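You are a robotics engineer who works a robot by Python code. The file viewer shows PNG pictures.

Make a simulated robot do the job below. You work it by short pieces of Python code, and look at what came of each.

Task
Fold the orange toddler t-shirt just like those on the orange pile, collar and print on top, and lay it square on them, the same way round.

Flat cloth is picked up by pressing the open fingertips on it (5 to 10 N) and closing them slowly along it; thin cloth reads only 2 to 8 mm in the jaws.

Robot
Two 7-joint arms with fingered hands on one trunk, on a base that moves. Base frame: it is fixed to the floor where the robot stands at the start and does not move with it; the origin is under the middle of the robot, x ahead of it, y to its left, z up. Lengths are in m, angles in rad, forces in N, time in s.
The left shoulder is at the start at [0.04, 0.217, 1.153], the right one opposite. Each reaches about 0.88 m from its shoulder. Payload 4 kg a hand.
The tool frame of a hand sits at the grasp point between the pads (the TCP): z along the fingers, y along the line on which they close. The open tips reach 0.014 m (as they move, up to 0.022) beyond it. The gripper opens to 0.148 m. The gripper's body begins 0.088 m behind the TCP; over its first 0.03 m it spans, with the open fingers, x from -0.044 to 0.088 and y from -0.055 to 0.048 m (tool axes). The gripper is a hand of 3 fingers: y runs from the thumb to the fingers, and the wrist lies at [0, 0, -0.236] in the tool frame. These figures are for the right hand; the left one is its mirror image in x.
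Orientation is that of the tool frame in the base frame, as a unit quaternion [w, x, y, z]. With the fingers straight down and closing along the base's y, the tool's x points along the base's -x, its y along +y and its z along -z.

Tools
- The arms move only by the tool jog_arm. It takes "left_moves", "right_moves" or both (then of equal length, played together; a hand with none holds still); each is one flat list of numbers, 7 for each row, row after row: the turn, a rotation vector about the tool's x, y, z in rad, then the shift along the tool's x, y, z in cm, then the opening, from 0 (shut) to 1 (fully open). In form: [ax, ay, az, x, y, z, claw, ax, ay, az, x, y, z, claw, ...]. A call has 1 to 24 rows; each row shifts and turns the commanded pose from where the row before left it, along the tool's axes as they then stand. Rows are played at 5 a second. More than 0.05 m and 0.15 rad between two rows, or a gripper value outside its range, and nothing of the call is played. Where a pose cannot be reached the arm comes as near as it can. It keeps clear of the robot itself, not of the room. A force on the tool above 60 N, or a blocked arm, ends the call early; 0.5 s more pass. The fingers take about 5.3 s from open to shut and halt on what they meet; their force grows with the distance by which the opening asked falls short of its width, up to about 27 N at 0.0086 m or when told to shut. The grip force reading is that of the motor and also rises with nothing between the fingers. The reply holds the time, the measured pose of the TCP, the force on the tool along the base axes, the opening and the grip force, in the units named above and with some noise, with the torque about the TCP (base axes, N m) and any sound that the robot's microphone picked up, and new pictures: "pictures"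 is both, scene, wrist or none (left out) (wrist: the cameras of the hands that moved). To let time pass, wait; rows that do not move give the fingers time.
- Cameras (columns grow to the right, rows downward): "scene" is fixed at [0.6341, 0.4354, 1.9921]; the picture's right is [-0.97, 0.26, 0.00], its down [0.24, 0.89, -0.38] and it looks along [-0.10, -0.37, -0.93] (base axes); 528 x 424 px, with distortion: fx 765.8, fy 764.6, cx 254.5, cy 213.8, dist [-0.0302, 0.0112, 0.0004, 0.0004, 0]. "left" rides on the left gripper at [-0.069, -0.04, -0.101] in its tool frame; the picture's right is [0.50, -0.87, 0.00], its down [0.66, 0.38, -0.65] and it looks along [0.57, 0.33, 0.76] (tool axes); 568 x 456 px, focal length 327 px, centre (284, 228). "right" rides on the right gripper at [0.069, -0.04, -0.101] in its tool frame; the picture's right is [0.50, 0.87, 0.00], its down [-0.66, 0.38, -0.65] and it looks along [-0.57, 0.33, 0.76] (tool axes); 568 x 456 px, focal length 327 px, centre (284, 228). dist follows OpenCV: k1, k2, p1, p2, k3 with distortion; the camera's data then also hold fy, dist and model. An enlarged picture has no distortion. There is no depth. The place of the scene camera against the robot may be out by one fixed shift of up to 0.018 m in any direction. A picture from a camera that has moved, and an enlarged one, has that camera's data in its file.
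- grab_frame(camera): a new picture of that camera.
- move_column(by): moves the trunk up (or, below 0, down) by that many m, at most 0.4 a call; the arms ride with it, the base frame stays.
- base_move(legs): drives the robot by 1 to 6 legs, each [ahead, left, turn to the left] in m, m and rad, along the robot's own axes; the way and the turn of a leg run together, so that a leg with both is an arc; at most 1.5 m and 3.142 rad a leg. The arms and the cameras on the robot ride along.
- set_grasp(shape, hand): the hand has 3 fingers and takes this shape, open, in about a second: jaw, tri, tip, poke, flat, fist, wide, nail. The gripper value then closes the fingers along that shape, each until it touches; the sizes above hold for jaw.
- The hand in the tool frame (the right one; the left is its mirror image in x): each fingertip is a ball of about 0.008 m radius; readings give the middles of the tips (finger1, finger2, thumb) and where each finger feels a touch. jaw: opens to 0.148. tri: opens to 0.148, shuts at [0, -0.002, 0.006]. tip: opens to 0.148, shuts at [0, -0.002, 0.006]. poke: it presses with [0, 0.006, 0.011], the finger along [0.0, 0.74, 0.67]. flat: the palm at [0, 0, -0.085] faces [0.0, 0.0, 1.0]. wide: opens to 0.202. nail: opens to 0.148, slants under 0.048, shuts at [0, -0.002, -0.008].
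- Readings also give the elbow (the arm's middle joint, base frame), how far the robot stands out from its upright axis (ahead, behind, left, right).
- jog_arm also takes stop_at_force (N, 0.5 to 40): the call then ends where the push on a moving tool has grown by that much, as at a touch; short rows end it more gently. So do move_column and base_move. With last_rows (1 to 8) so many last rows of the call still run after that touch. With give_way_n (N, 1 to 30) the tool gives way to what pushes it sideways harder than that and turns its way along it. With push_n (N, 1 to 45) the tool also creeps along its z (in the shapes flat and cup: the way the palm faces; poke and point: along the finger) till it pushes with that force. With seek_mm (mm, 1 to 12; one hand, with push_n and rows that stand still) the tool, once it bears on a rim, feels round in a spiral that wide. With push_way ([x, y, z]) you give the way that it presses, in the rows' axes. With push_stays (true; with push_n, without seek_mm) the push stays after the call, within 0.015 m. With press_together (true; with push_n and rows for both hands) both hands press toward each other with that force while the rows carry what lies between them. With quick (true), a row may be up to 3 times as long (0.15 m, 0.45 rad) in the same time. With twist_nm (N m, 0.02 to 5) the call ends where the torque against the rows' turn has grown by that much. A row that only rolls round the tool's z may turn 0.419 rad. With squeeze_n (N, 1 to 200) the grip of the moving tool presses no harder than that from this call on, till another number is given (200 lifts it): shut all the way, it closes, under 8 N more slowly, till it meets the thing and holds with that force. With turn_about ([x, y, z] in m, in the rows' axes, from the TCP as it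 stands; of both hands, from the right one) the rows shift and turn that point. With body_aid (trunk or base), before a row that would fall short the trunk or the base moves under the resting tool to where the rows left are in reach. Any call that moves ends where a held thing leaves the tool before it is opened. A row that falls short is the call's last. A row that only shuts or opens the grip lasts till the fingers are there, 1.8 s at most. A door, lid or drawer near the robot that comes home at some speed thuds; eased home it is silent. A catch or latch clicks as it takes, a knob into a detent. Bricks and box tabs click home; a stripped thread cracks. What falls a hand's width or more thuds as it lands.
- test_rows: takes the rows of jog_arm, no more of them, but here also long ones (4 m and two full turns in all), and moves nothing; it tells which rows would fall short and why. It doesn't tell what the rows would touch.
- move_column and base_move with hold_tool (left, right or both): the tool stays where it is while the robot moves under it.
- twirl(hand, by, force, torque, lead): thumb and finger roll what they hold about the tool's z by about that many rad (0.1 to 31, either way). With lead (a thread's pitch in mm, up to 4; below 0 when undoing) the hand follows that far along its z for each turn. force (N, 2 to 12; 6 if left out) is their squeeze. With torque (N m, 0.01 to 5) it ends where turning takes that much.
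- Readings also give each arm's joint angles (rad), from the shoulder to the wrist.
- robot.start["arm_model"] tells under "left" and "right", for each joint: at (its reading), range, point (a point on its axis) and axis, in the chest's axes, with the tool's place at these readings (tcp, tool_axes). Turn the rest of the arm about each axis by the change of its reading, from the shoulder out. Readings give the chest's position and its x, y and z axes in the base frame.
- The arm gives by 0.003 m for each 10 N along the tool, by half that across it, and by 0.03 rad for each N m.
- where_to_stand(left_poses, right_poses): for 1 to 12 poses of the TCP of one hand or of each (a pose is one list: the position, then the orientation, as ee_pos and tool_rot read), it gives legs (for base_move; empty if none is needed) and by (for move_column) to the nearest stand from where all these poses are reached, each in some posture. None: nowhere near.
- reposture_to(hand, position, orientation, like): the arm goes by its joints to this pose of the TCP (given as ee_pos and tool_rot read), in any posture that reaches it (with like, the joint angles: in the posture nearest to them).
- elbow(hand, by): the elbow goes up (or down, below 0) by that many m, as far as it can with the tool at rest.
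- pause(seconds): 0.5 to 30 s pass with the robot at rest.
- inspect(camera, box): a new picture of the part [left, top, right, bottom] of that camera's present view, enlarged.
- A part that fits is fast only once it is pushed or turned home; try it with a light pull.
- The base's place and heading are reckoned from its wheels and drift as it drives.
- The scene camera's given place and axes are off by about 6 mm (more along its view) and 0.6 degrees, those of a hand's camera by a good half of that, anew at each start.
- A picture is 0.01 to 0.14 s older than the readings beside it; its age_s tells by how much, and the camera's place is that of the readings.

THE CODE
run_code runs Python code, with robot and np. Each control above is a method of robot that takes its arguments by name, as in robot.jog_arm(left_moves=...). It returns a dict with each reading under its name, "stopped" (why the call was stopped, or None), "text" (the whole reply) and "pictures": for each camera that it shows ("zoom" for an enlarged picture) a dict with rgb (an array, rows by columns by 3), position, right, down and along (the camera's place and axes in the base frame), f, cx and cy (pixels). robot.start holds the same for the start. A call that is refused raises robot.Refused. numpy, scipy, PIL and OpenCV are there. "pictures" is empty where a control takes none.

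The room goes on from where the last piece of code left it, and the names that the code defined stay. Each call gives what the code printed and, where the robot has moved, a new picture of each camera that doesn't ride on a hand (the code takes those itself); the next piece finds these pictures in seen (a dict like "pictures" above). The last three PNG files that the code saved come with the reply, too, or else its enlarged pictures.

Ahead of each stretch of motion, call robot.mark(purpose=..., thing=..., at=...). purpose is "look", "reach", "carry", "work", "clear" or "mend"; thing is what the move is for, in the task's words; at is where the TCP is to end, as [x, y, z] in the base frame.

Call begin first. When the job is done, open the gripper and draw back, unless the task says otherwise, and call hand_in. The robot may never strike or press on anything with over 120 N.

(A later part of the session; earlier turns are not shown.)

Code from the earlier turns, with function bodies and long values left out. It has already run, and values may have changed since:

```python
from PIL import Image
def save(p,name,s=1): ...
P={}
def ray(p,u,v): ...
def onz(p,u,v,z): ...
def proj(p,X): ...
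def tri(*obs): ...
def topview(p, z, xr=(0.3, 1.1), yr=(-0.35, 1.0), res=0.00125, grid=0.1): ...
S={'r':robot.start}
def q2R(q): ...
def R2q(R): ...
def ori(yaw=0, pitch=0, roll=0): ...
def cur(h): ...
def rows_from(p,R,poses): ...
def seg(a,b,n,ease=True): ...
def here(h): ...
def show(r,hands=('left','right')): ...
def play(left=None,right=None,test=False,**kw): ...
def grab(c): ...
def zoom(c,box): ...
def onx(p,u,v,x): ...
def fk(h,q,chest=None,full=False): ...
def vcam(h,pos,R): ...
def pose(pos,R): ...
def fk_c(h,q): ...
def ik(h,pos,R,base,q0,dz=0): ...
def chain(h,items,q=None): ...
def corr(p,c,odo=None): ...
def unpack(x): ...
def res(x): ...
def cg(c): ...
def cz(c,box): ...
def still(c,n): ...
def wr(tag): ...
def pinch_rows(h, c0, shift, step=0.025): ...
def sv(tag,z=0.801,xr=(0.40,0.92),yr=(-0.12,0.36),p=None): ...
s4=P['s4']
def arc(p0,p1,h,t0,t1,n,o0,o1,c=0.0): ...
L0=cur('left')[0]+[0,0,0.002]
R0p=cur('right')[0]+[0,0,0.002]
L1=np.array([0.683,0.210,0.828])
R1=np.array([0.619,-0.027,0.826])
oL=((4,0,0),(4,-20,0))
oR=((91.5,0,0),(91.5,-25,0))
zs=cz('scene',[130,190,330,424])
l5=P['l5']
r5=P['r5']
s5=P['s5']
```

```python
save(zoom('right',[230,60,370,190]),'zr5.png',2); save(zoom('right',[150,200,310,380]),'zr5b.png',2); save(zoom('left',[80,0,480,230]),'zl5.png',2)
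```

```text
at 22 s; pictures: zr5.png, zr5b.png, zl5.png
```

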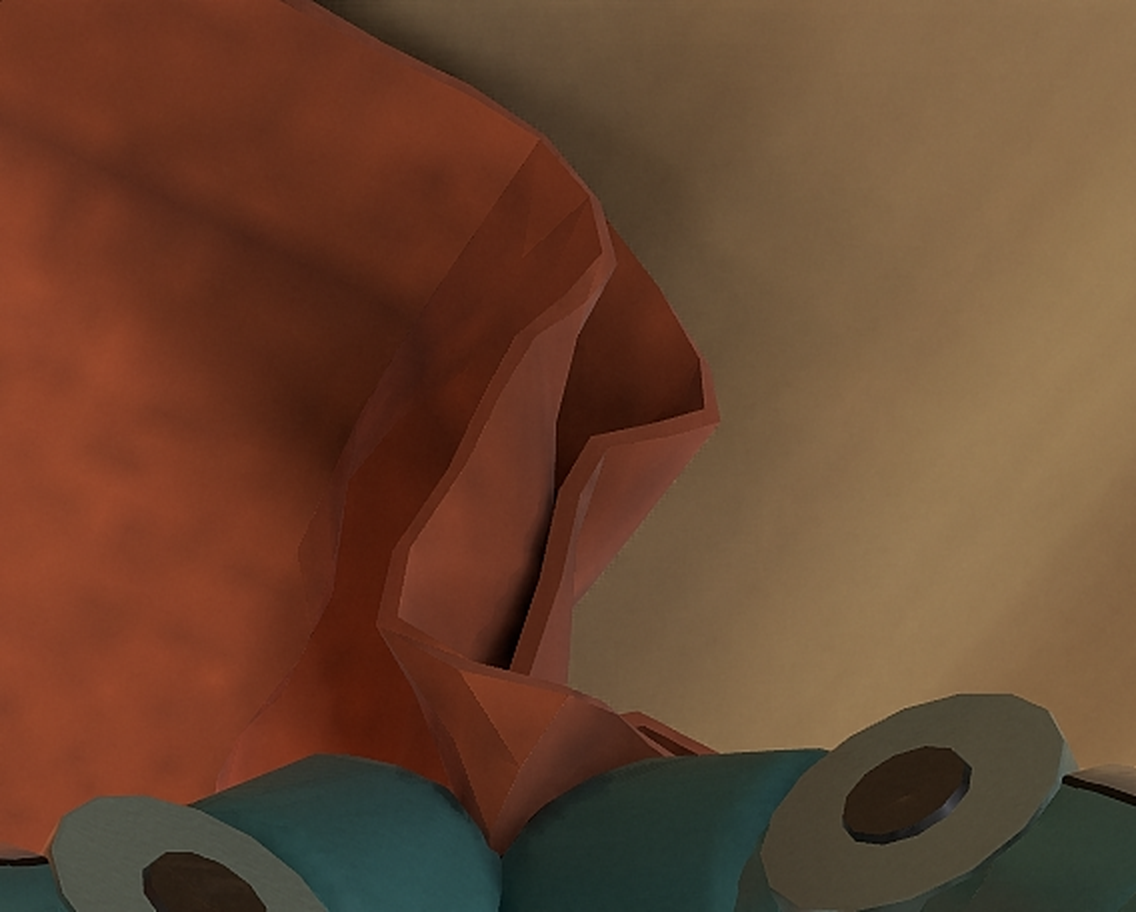

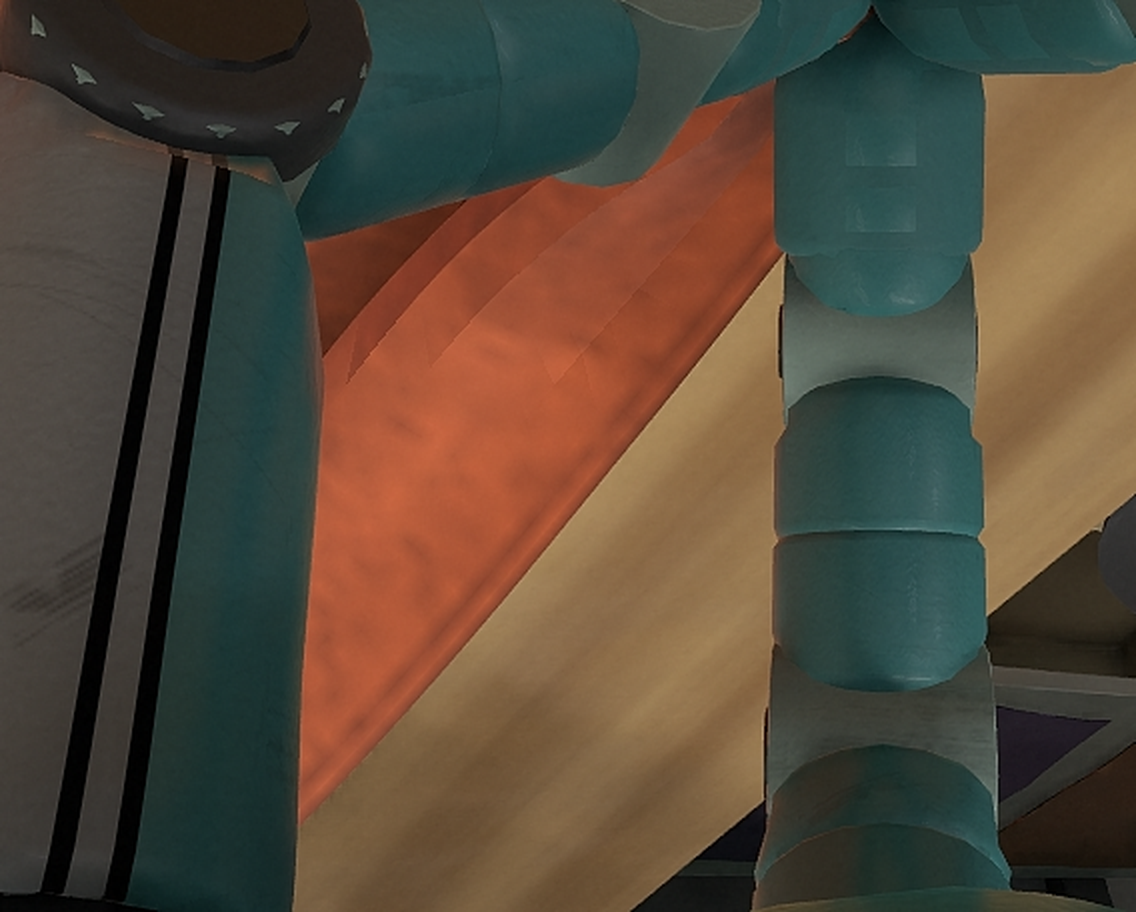

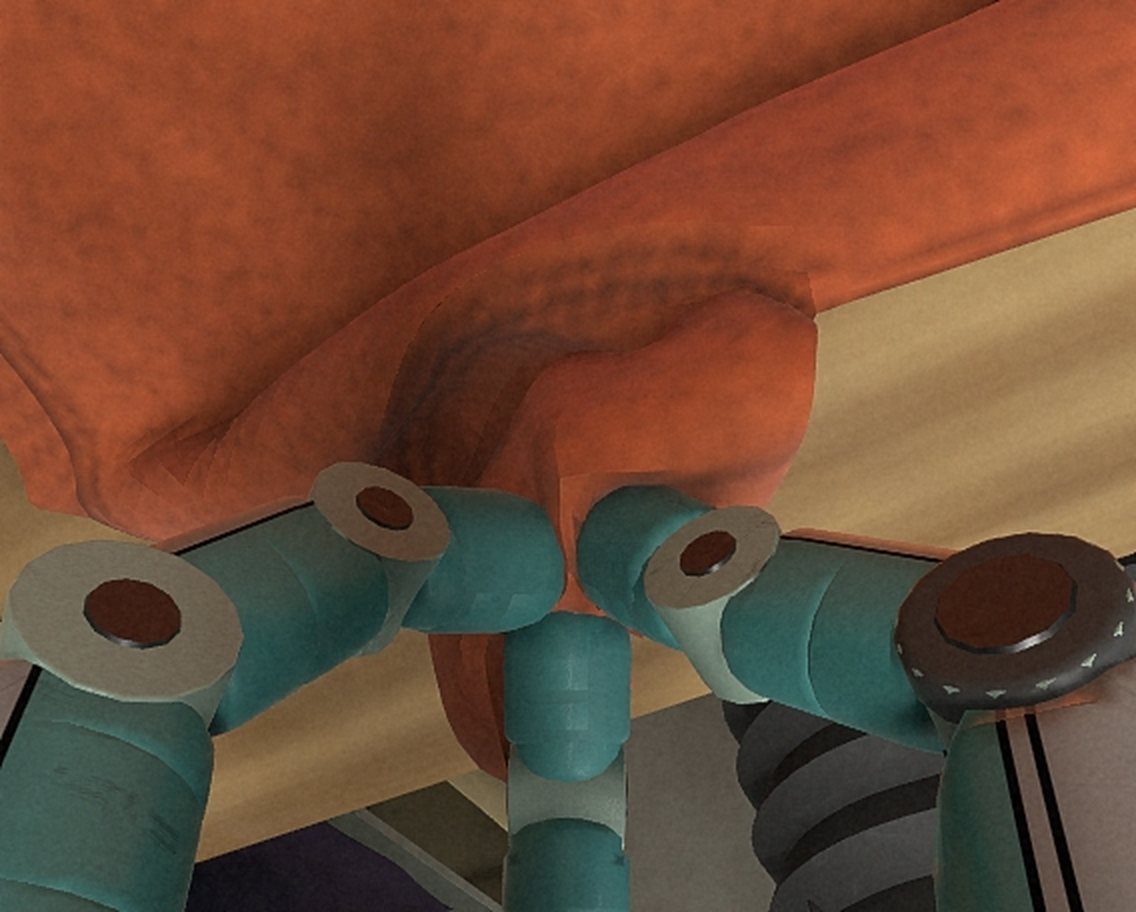

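```python
r=play(left=seg(here('left'),([0.606,0.220,0.932],ori(4,-12),0),5),right=seg(here('right'),([0.595,-0.027,0.872],ori(91.5,-15),0),5))
wr('6'); zs=cz('scene',[130,190,330,424]); save(zs,'zs6.png',2)
s=P['s6']
```

```text
t 24.0 stopped: None
  left [0.6063 0.2198 0.9318] z [-0.21  0.   -0.98] y [-0.07  1.    0.02] F [0.3, -0.7, -1.2] w 0.0167 g 26.6 elb [0.493, 0.451, 1.158]
  right [ 0.5956 -0.0275  0.8715] z [-0.26  0.   -0.97] y [-0.97 -0.02  0.26] F [-0.3, 1.0, 0.7] w 0.0183 g 27.1 elb [0.487, -0.243, 1.175]
at 25 s; pictures: scene, l6.png, r6.png, zs6.png
```

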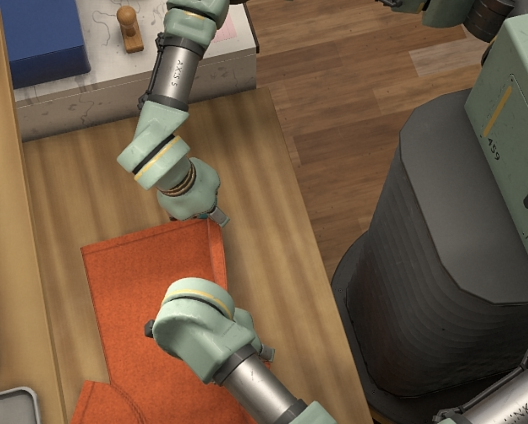

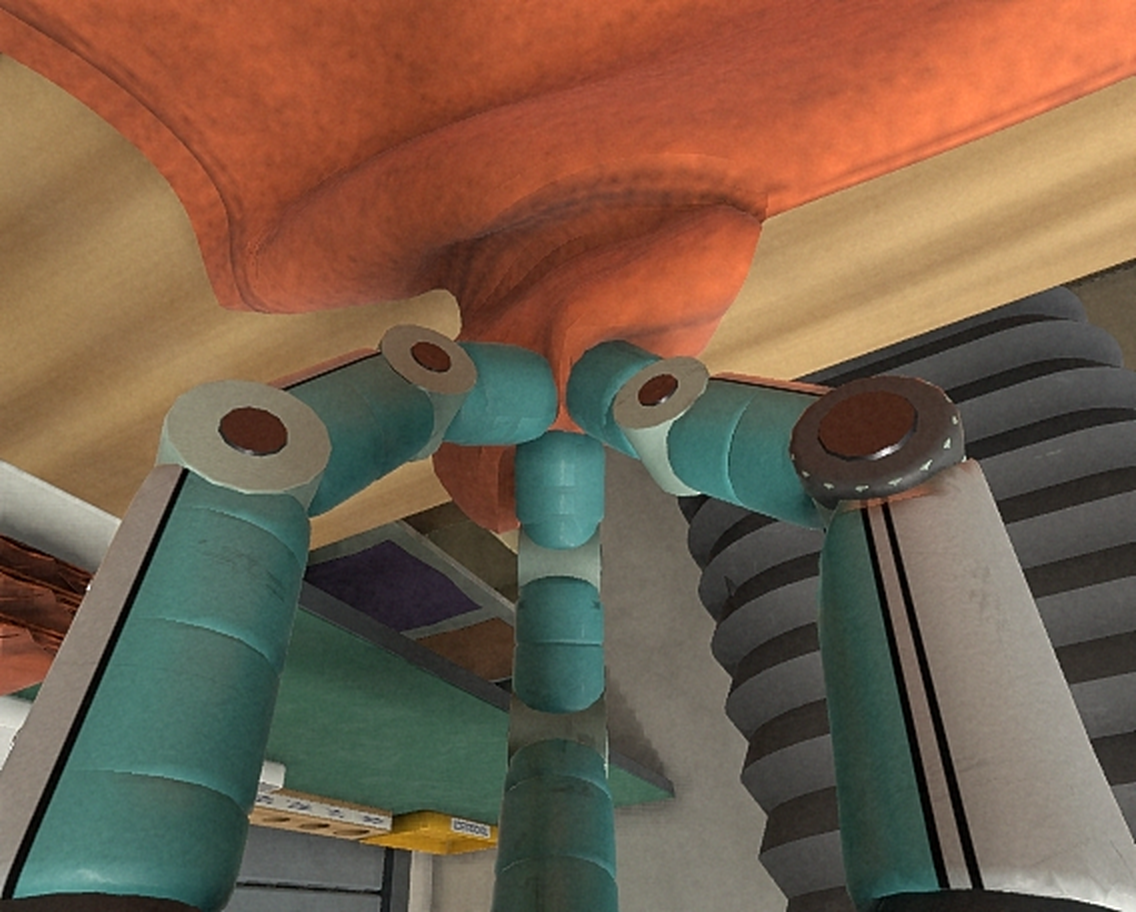

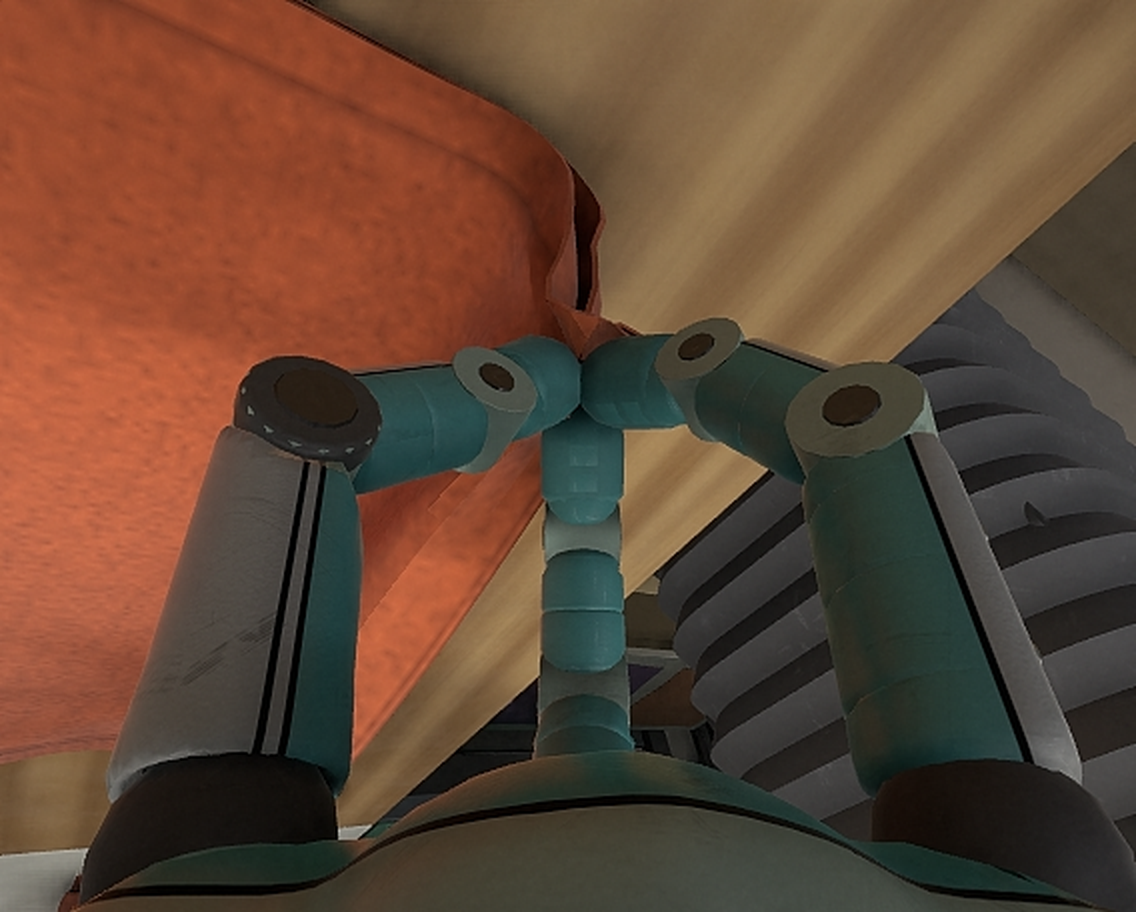

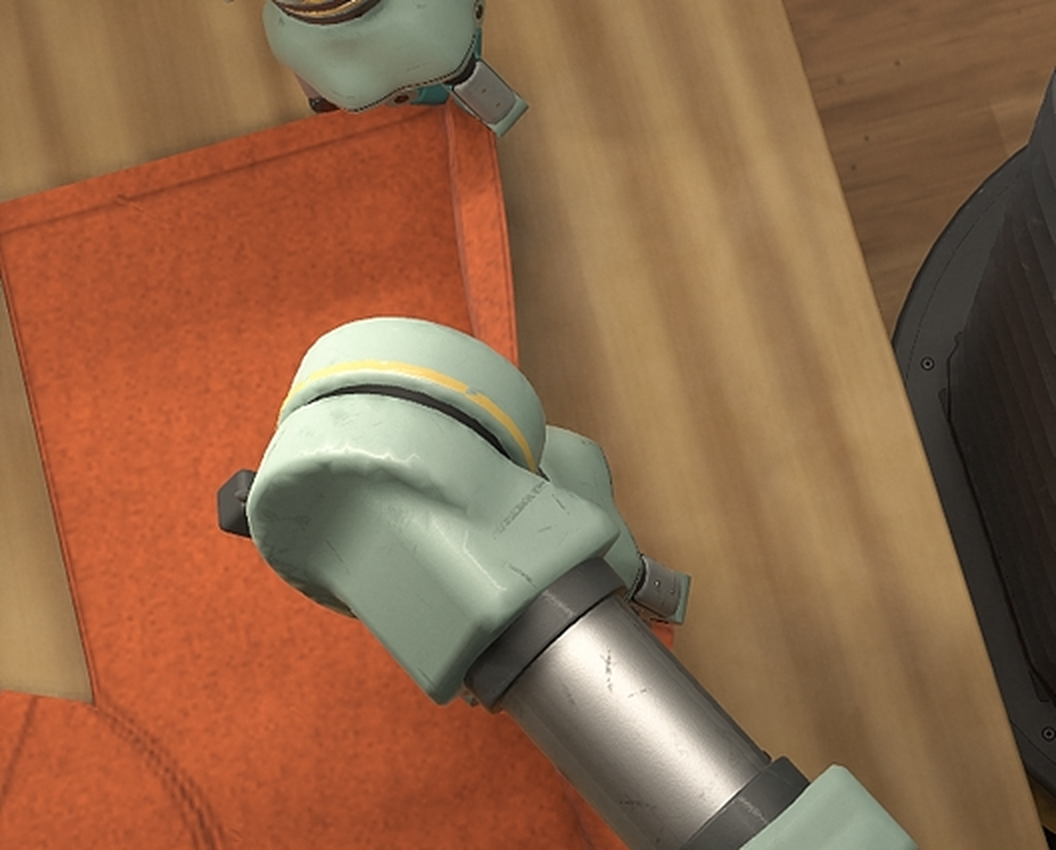

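```python
def spline(way,n):
    # way: list of (pos,(yaw,pitch,roll),claw); evenly timed by path length
    from scipy.interpolate import PchipInterpolator
    Pp=np.array([w[0] for w in way],float); O=np.array([list(w[1])+[0]*(3-len(w[1])) for w in way],float); Cc=np.array([w[2] for w in way],float)
    u=np.linspace(0,1,len(way)); f=PchipInterpolator(u,np.c_[Pp,O,Cc],axis=0) if len(way)>2 else (lambda t: np.c_[Pp,O,Cc][0]*(1-t)+np.c_[Pp,O,Cc][1]*t)
    out=[]
    for i in range(1,n+1):
        t=i/n; t=0.6*t+0.4*(3*t*t-2*t**3); v=f(t); out.append((v[:3],ori(*v[3:6]),float(v[6])))
    return out
pl=spline([(cur('left')[0],(4,-12),0),([0.645,0.219,0.910],(4,-17),0),([0.676,0.218,0.872],(4,-22),0)],8)
pr=spline([(cur('right')[0],(91.5,-15),0),([0.612,-0.029,0.860],(91.5,-27),0),([0.624,-0.030,0.845],(91.5,-38),0)],8)
play(left=pl,right=pr,test=True)
r=play(left=pl,right=pr)
wr('7'); zs=cz('scene',[130,190,330,424]); save(zs,'zs7.png',2)
```

```text
every row is in reach
left fingertips at the last pose, as now bent (base frame): [[0.682, 0.222, 0.867], [0.668, 0.221, 0.873], [0.675, 0.208, 0.869]]
right fingertips at the last pose, as now bent (base frame): [[0.621, -0.037, 0.846], [0.62, -0.023, 0.847], [0.629, -0.03, 0.838]]
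t 27.4 stopped: None
  left [0.6763 0.218  0.8716] z [-0.37 -0.01 -0.93] y [-0.07  1.    0.02] F [-0.3, -0.5, -0.8] w 0.0167 g 26.6 elb [0.513, 0.347, 1.133]
  right [ 0.6262 -0.0289  0.8447] z [-0.62 -0.01 -0.79] y [-0.79 -0.03  0.62] F [0.4, 0.4, 1.3] w 0.0183 g 26.3 elb [0.513, -0.111, 1.121]
at 28 s; pictures: scene, l7.png, r7.png, zs7.png
```

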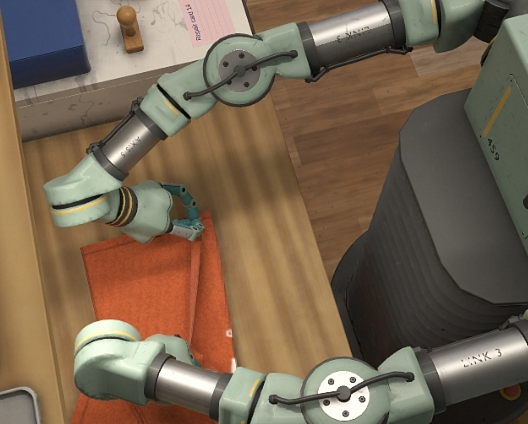

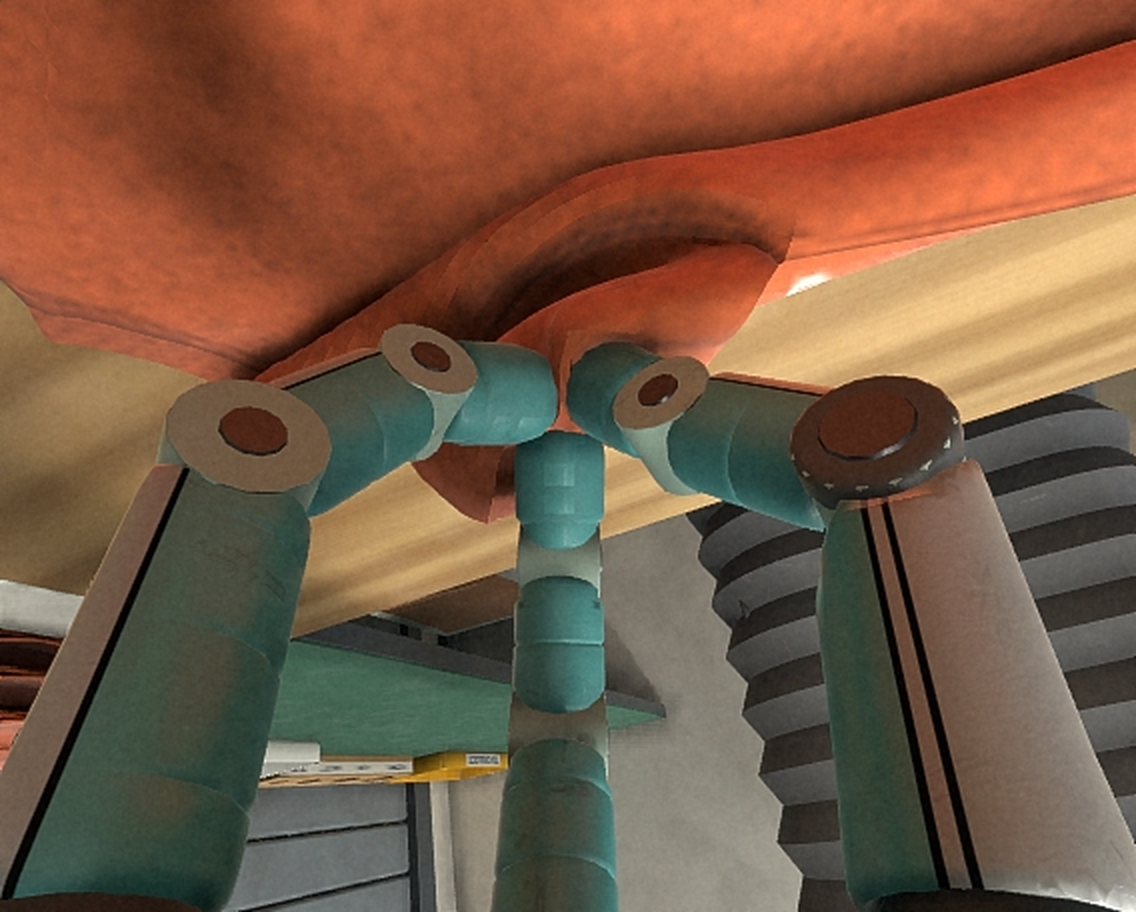

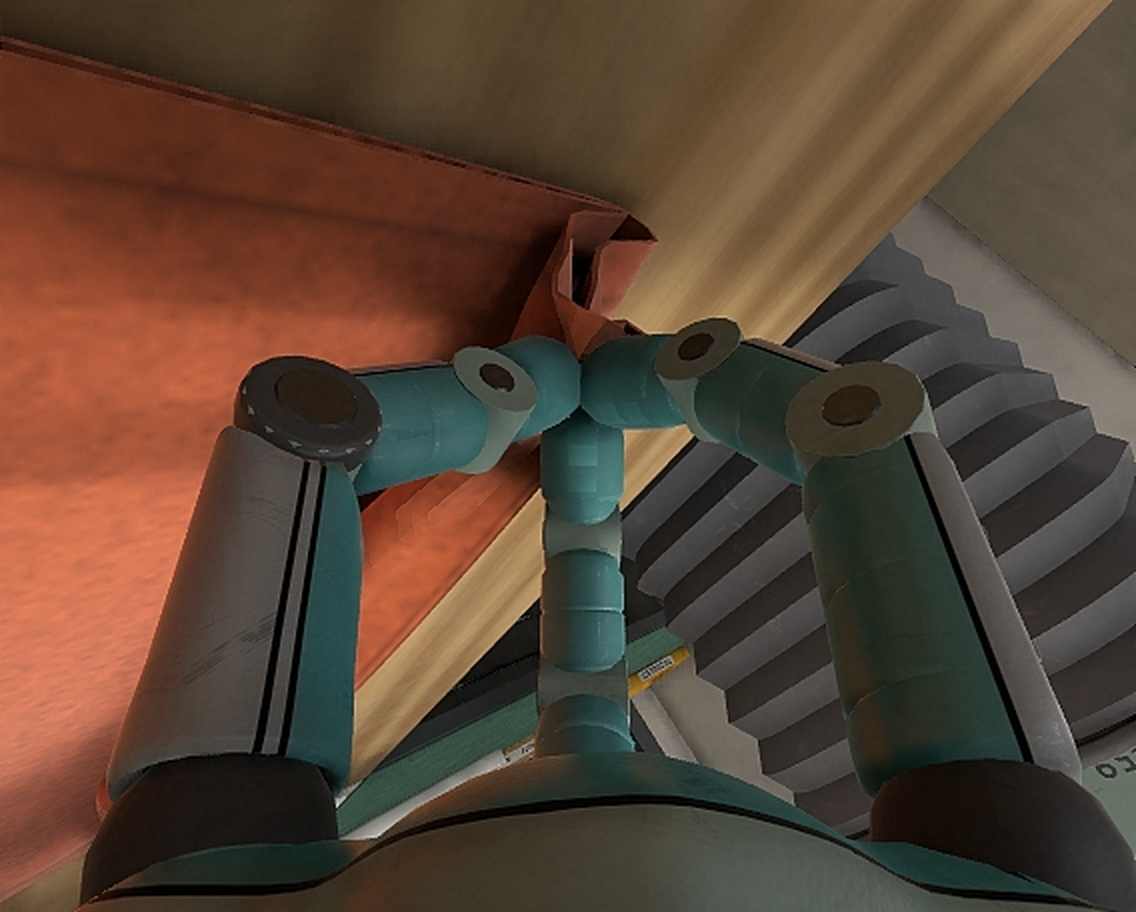

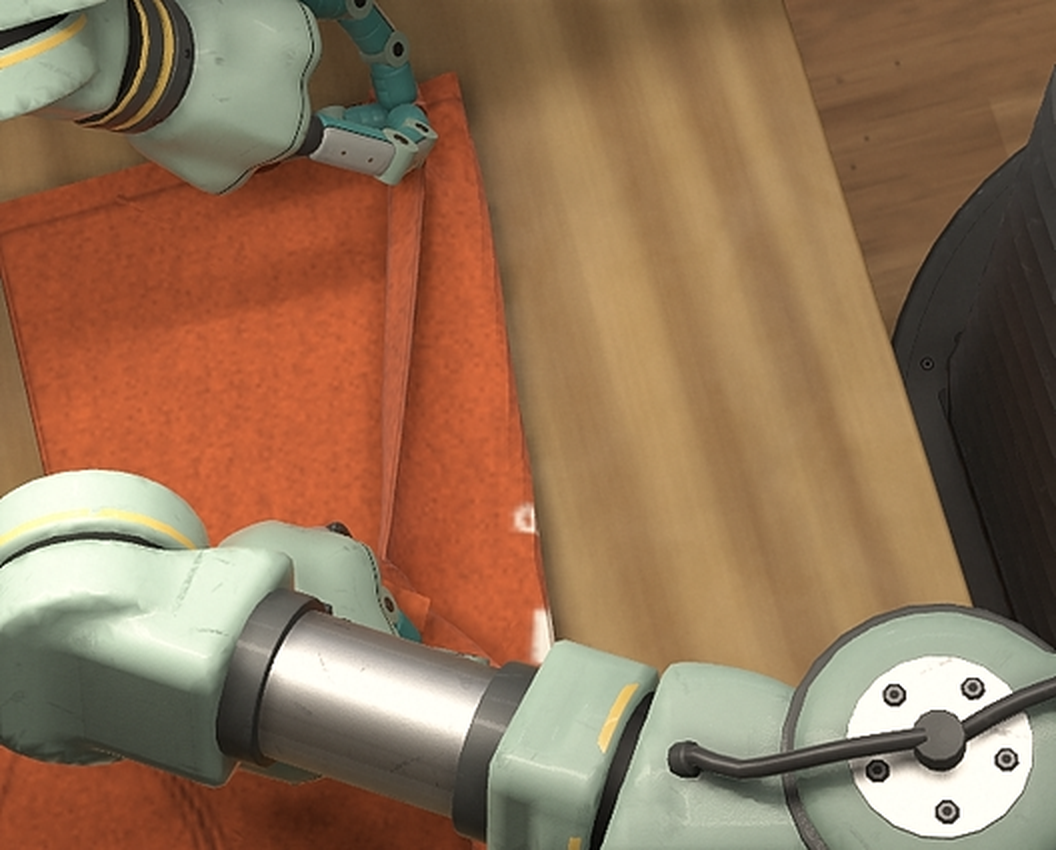

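```python
sv('7',p=zs,z=0.806,xr=(0.45,0.85),yr=(-0.1,0.33))
s7=P['s7']; print(onz(s7,81,247,0.801))
print('armpit',tri((P['l7'],783/2,262/2),(zs,387/2,562/2)))
for u,v in [(457,73),(495,250),(525,450),(552,640)]: print(onz(zs,u/2,v/2,0.808))
Image.fromarray(topview(P['l7'],0.803,xr=(0.45,0.85),yr=(0.0,0.43),res=0.0006,grid=0.05)).save('tl7.png')
print(S['r']['text'])
```

```text
[ 0.815  -0.0495  0.801 ]
armpit (array([0.6746, 0.17  , 0.8553]), [0.0006295905857210795, 0.0006295905857210487])
[ 0.593  -0.0553  0.808 ]
[0.5968 0.0329 0.808 ]
[0.6063 0.1258 0.808 ]
[0.6155 0.2093 0.808 ]
time: 27.4
left_ee_pos: [0.6763, 0.218, 0.8716]
left_tool_rot: [-0.19, -0.035, 0.981, 0.004]
left_wrist_force: [-0.3, -0.5, -0.8]
left_ft_torque: [-0.12, 0.1, 0.04]
left_grip_width: 0.0167
left_gripper_force: 26.6
left_shape: jaw
left_fingertips: [[-0.008, 0.0044, 0.0018], [0.008, 0.0041, 0.0018], [0.0003, -0.0098, 0.0035]]
left_joint angles: [1.518, 0.127, -1.731, 0.724, -2.014, 2.152, -1.656]
left_elbow: [0.513, 0.347, 1.133]
right_ee_pos: [0.6262, -0.0289, 0.8447]
right_tool_rot: [0.23, 0.678, -0.658, -0.232]
right_wrist_force: [0.4, 0.4, 1.3]
right_ft_torque: [0.11, -0.11, -0.06]
right_grip_width: 0.0183
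right_gripper_force: 26.3
right_shape: jaw
right_fingertips: [[0.0065, 0.0027, 0.0009], [-0.0072, 0.0036, 0.0012], [-0.0002, -0.0096, 0.0019]]
right_joint angles: [1.518, 0.091, -2.175, 0.585, -1.649, 2.286, -0.459]
right_elbow: [0.513, -0.111, 1.121]
left joints allow a turn about the tool's z of: [1.222, -4.887]
right joints allow a turn about the tool's z of: [3.491, -2.443]
trunk travel left (down, up): [-0.324, 0.181]
robot x, y, heading: [0.1073, 0.1142, 0.0]
stands out: [0.72, 0.28, 0.31, 0.3]
chest position: [0.1149, 0.1125, 1.1562]
chest axes: [[1.0, 0.003, -0.0058], [-0.003, 1.0, 0.0], [0.0058, 0.0, 1.0]]
at 28 s; pictures: ts7.png, tl7.png
```

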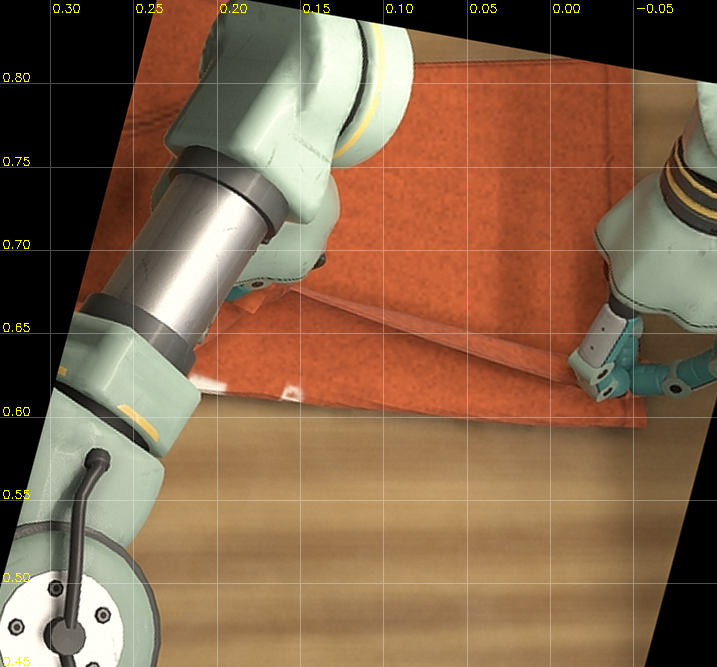

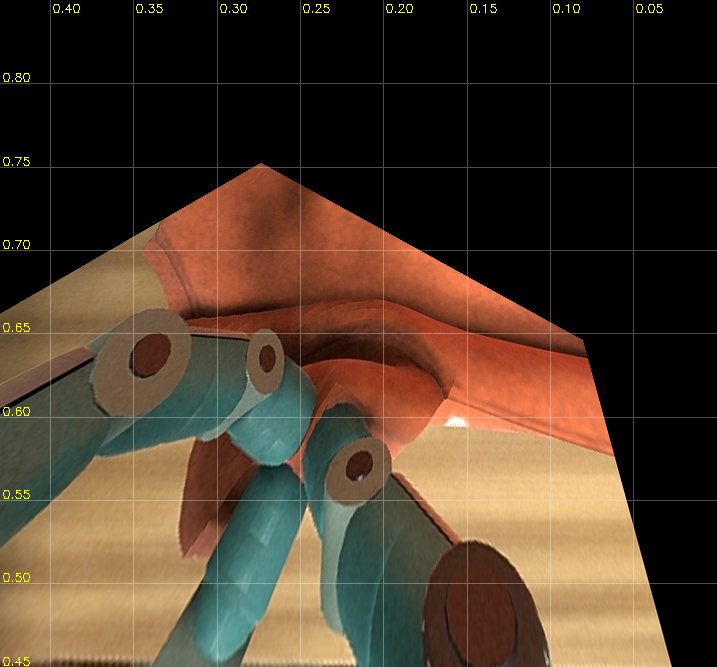

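```python
robot.mark(purpose="mend",thing="orange t-shirt, roll the near fold back out",at=[0.565,0.221,0.878])
pl=spline([(cur('left')[0],(4,-22),0),([0.632,0.219,0.910],(4,-15),0),([0.590,0.220,0.902],(4,-8),0),([0.565,0.221,0.878],(4,-5),0)],11)
pr=spline([(cur('right')[0],(91.5,-38),0),([0.602,-0.029,0.864],(91.5,-28),0),([0.580,-0.029,0.861],(91.5,-20),0),([0.568,-0.030,0.851],(91.5,-15),0)],11)
r=play(left=pl,right=pr)
wr('8'); zs=cz('scene',[130,190,330,424]); save(zs,'zs8.png',2)
```

```text
t 31.3 stopped: None
  left [0.5648 0.221  0.8787] z [-0.1  0.  -1. ] y [-0.07  1.    0.01] F [0.3, -0.7, 0.0] w 0.0167 g 26.6 elb [0.479, 0.48, 1.118]
  right [ 0.5657 -0.0312  0.8516] z [-0.26  0.   -0.97] y [-0.97 -0.03  0.26] F [0.1, 0.3, 1.1] w 0.018 g 26.3 elb [0.481, -0.258, 1.167]
at 31 s; pictures: scene, l8.png, r8.png, zs8.png
```

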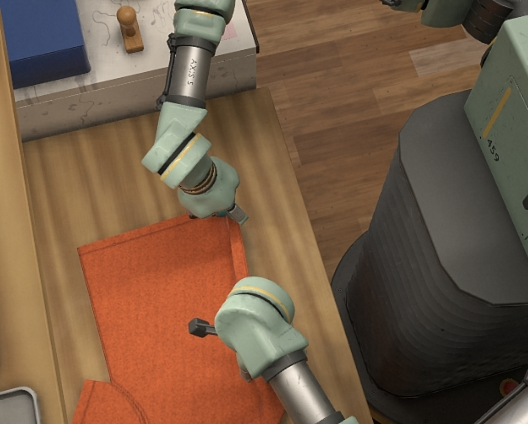

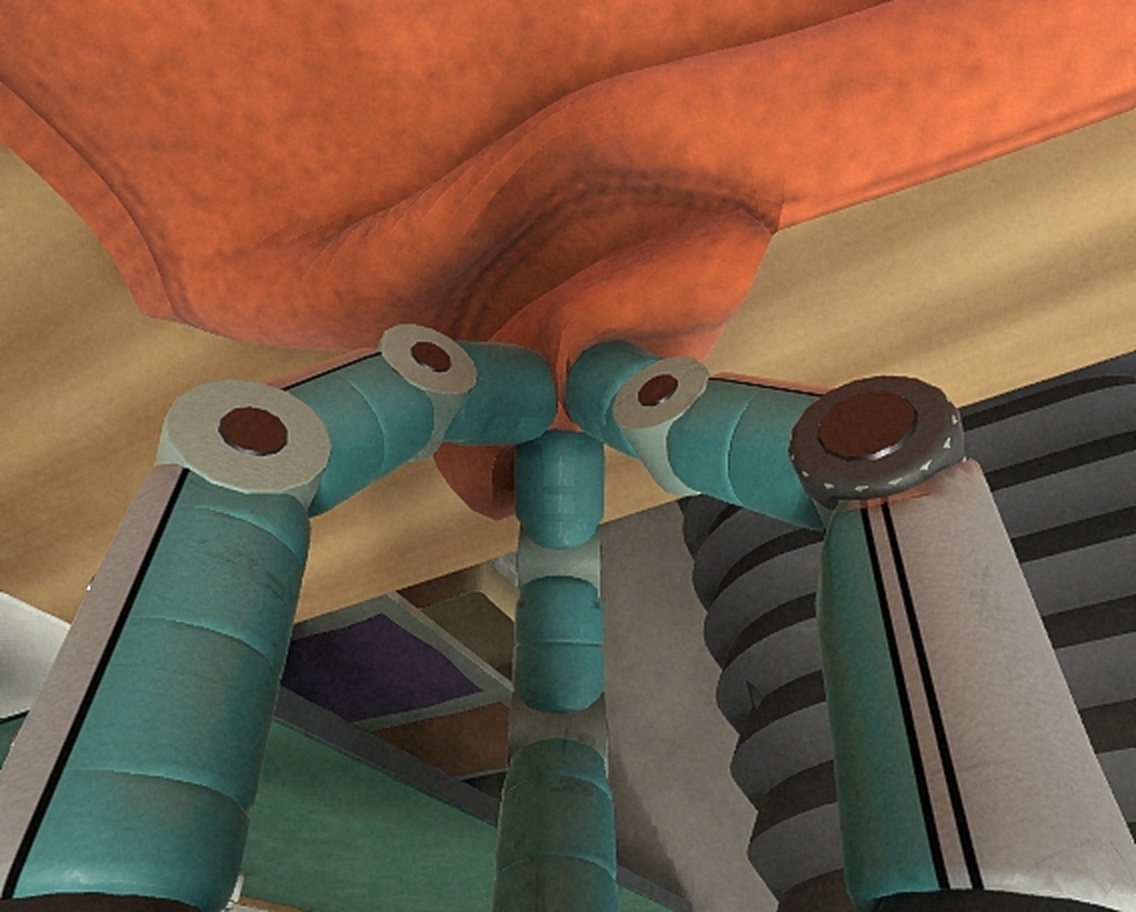

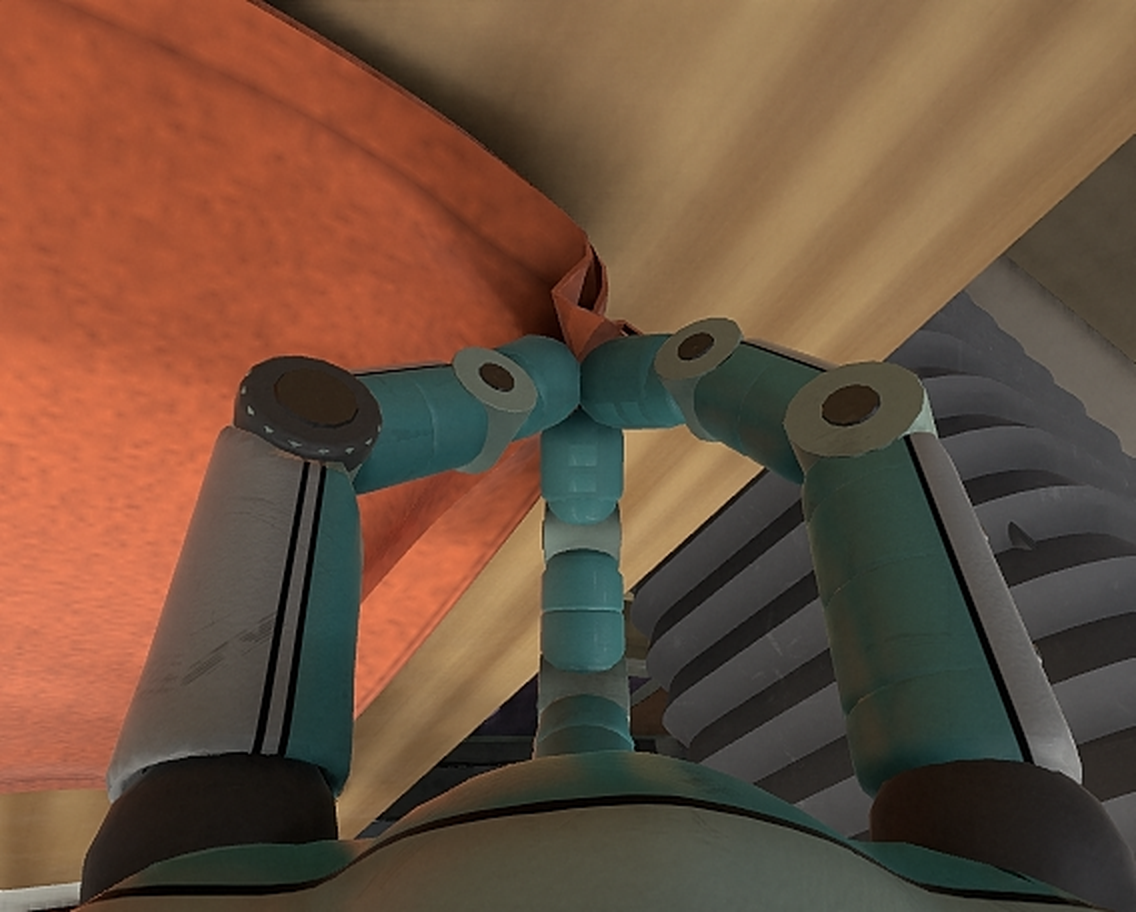

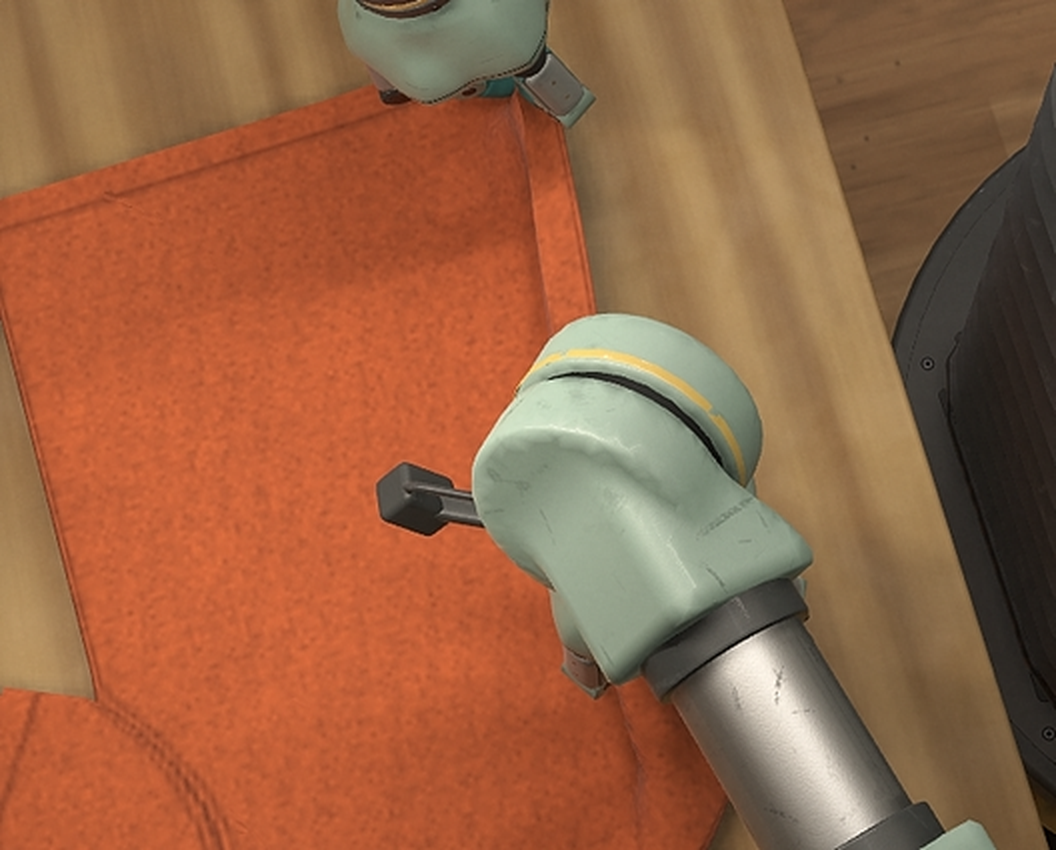

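```python
print(onz(P['s8'],77.5,248,0.801),onz(zs,94/2,699/2,0.801))
robot.mark(purpose="work",thing="orange t-shirt, fold the near side in",at=[0.625,0.221,0.842])
pl=spline([(cur('left')[0],(4,-5),0),([0.596,0.221,0.868],(4,-14),0),([0.625,0.221,0.843],(4,-22),0)],8)
pr=spline([(cur('right')[0],(91.5,-15),0),([0.592,-0.031,0.846],(91.5,-27),0),([0.611,-0.031,0.830],(91.5,-38),0)],8)
r=play(left=pl,right=pr)
wr('9'); zs=cz('scene',[130,190,330,424]); save(zs,'zs9.png',2)
```

```text
[ 0.821  -0.0493  0.801 ] [0.8103 0.182  0.801 ]
t 34.2 stopped: None
  left [0.6258 0.2214 0.8435] z [-0.37 -0.   -0.93] y [-0.07  1.    0.02] F [-0.3, -0.8, 0.5] w 0.0167 g 27.3 elb [0.503, 0.409, 1.111]
  right [ 0.6103 -0.0303  0.8304] z [-0.61  0.   -0.79] y [-0.79 -0.03  0.61] F [0.2, -0.1, 1.4] w 0.018 g 27.0 elb [0.512, -0.139, 1.122]
at 34 s; pictures: scene, l9.png, r9.png, zs9.png
```

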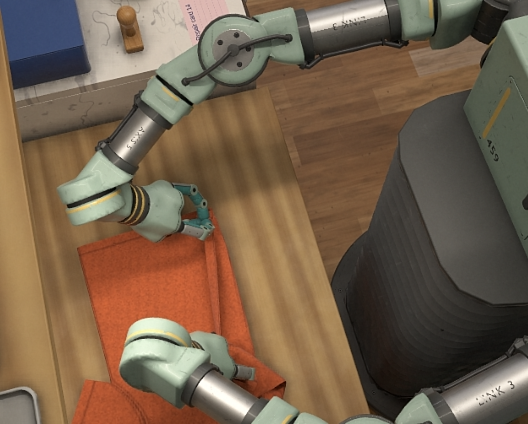

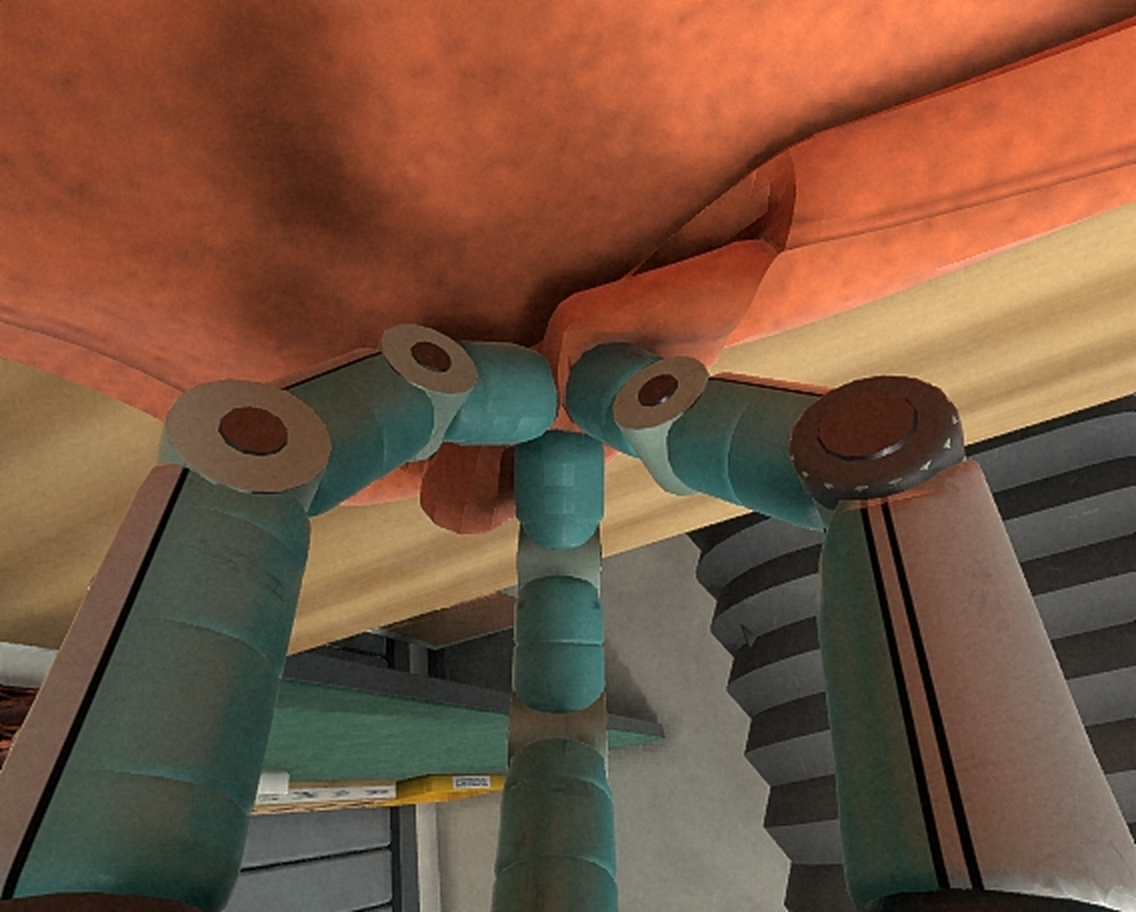

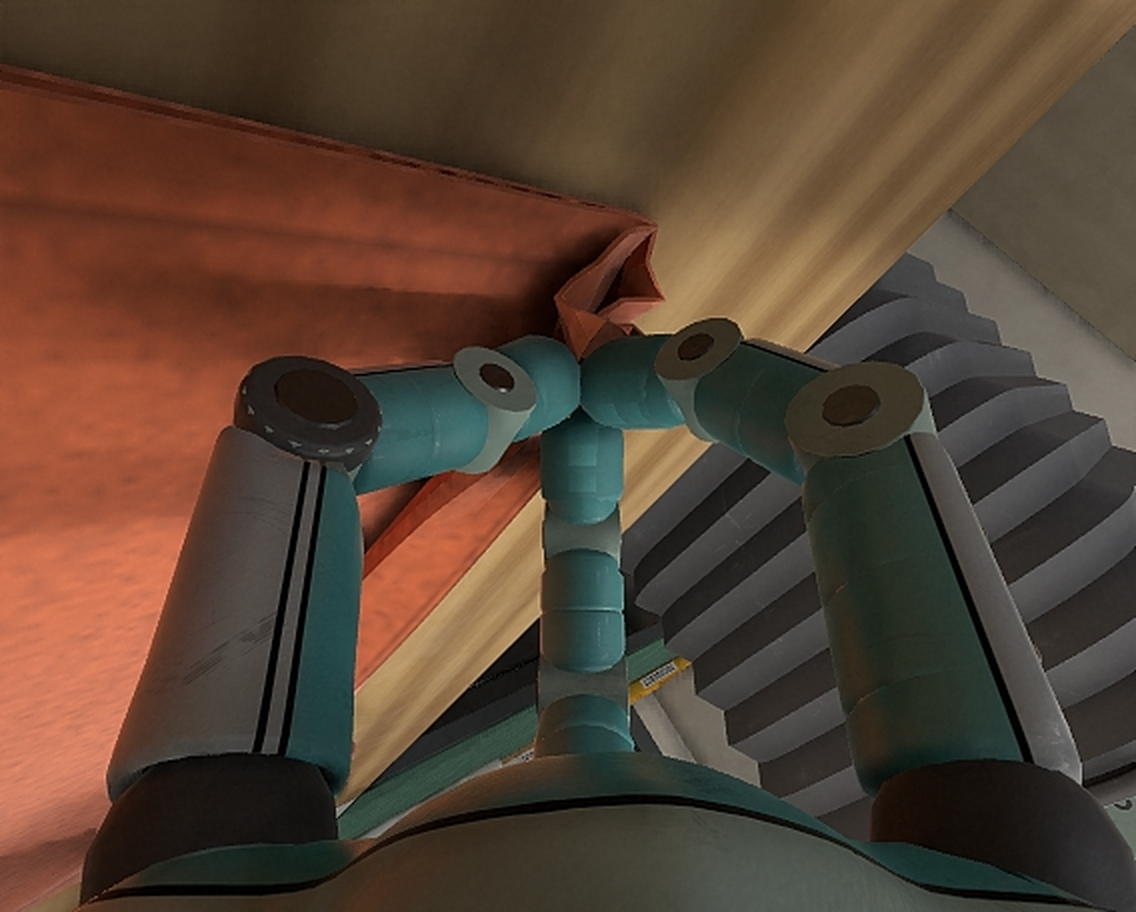

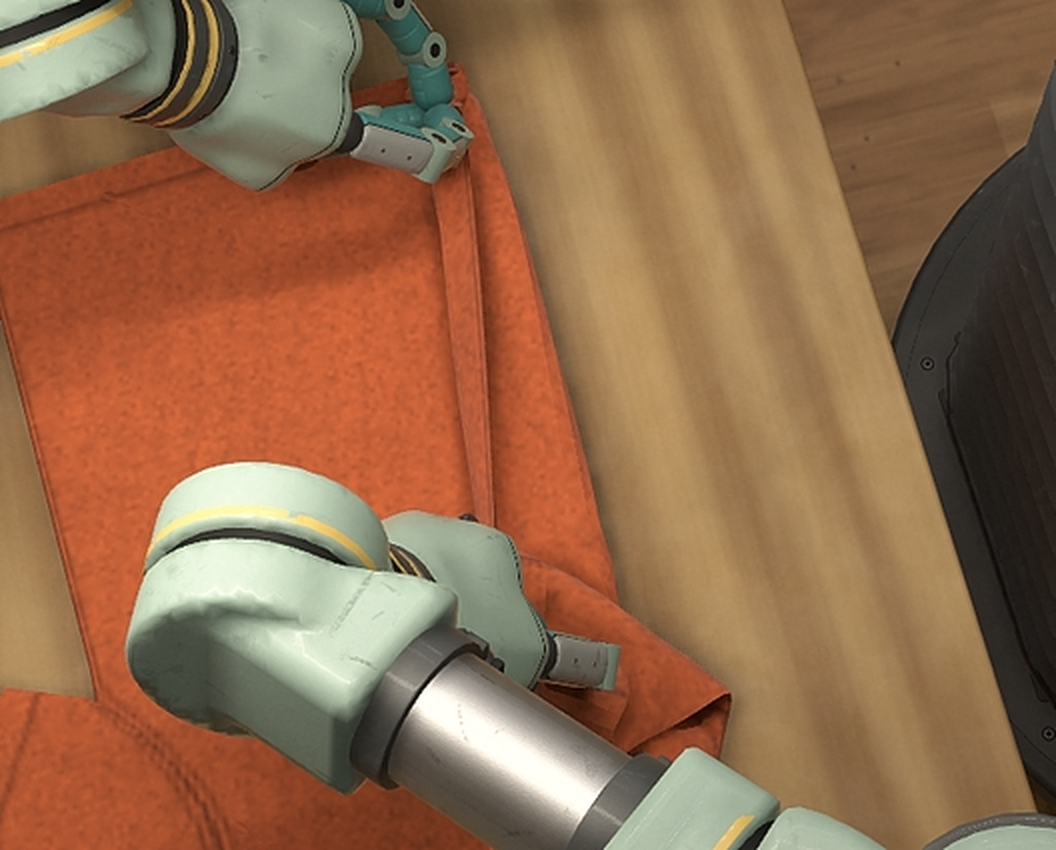

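```python
for u,v in [(463,68),(480,115),(530,260),(575,420),(615,600),(730,693),(722,755),(660,640)]: print(onz(zs,u/2,v/2,0.808))
print('seam',[onz(zs,u/2,v/2,0.825) for u,v in [(467,170),(487,350),(494,520)]])
print('armpit',onz(P['l9'],783/2,252/2,0.83))
Image.fromarray(topview(P['l9'],0.808,xr=(0.45,0.85),yr=(0.0,0.43),res=0.0006,grid=0.05)).save('tl9.png')
sv('9',z=0.808,xr=(0.45,0.85),yr=(-0.1,0.33))
save(cz('scene',[200,330,320,424]),'zs9b.png',2)
```

```text
[ 0.5897 -0.057   0.808 ]
[ 0.5877 -0.0323  0.808 ]
[0.5827 0.0416 0.808 ]
[0.5818 0.1184 0.808 ]
[0.5851 0.1997 0.808 ]
[0.5482 0.2505 0.808 ]
[0.5585 0.2744 0.808 ]
[0.571  0.2212 0.808 ]
seam [array([ 0.6005, -0.0013,  0.825 ]), array([0.6119, 0.0825, 0.825 ]), array([0.6271, 0.1565, 0.825 ])]
armpit [0.6301 0.1743 0.83  ]
at 34 s; pictures: tl9.png, ts9.png, zs9b.png
```

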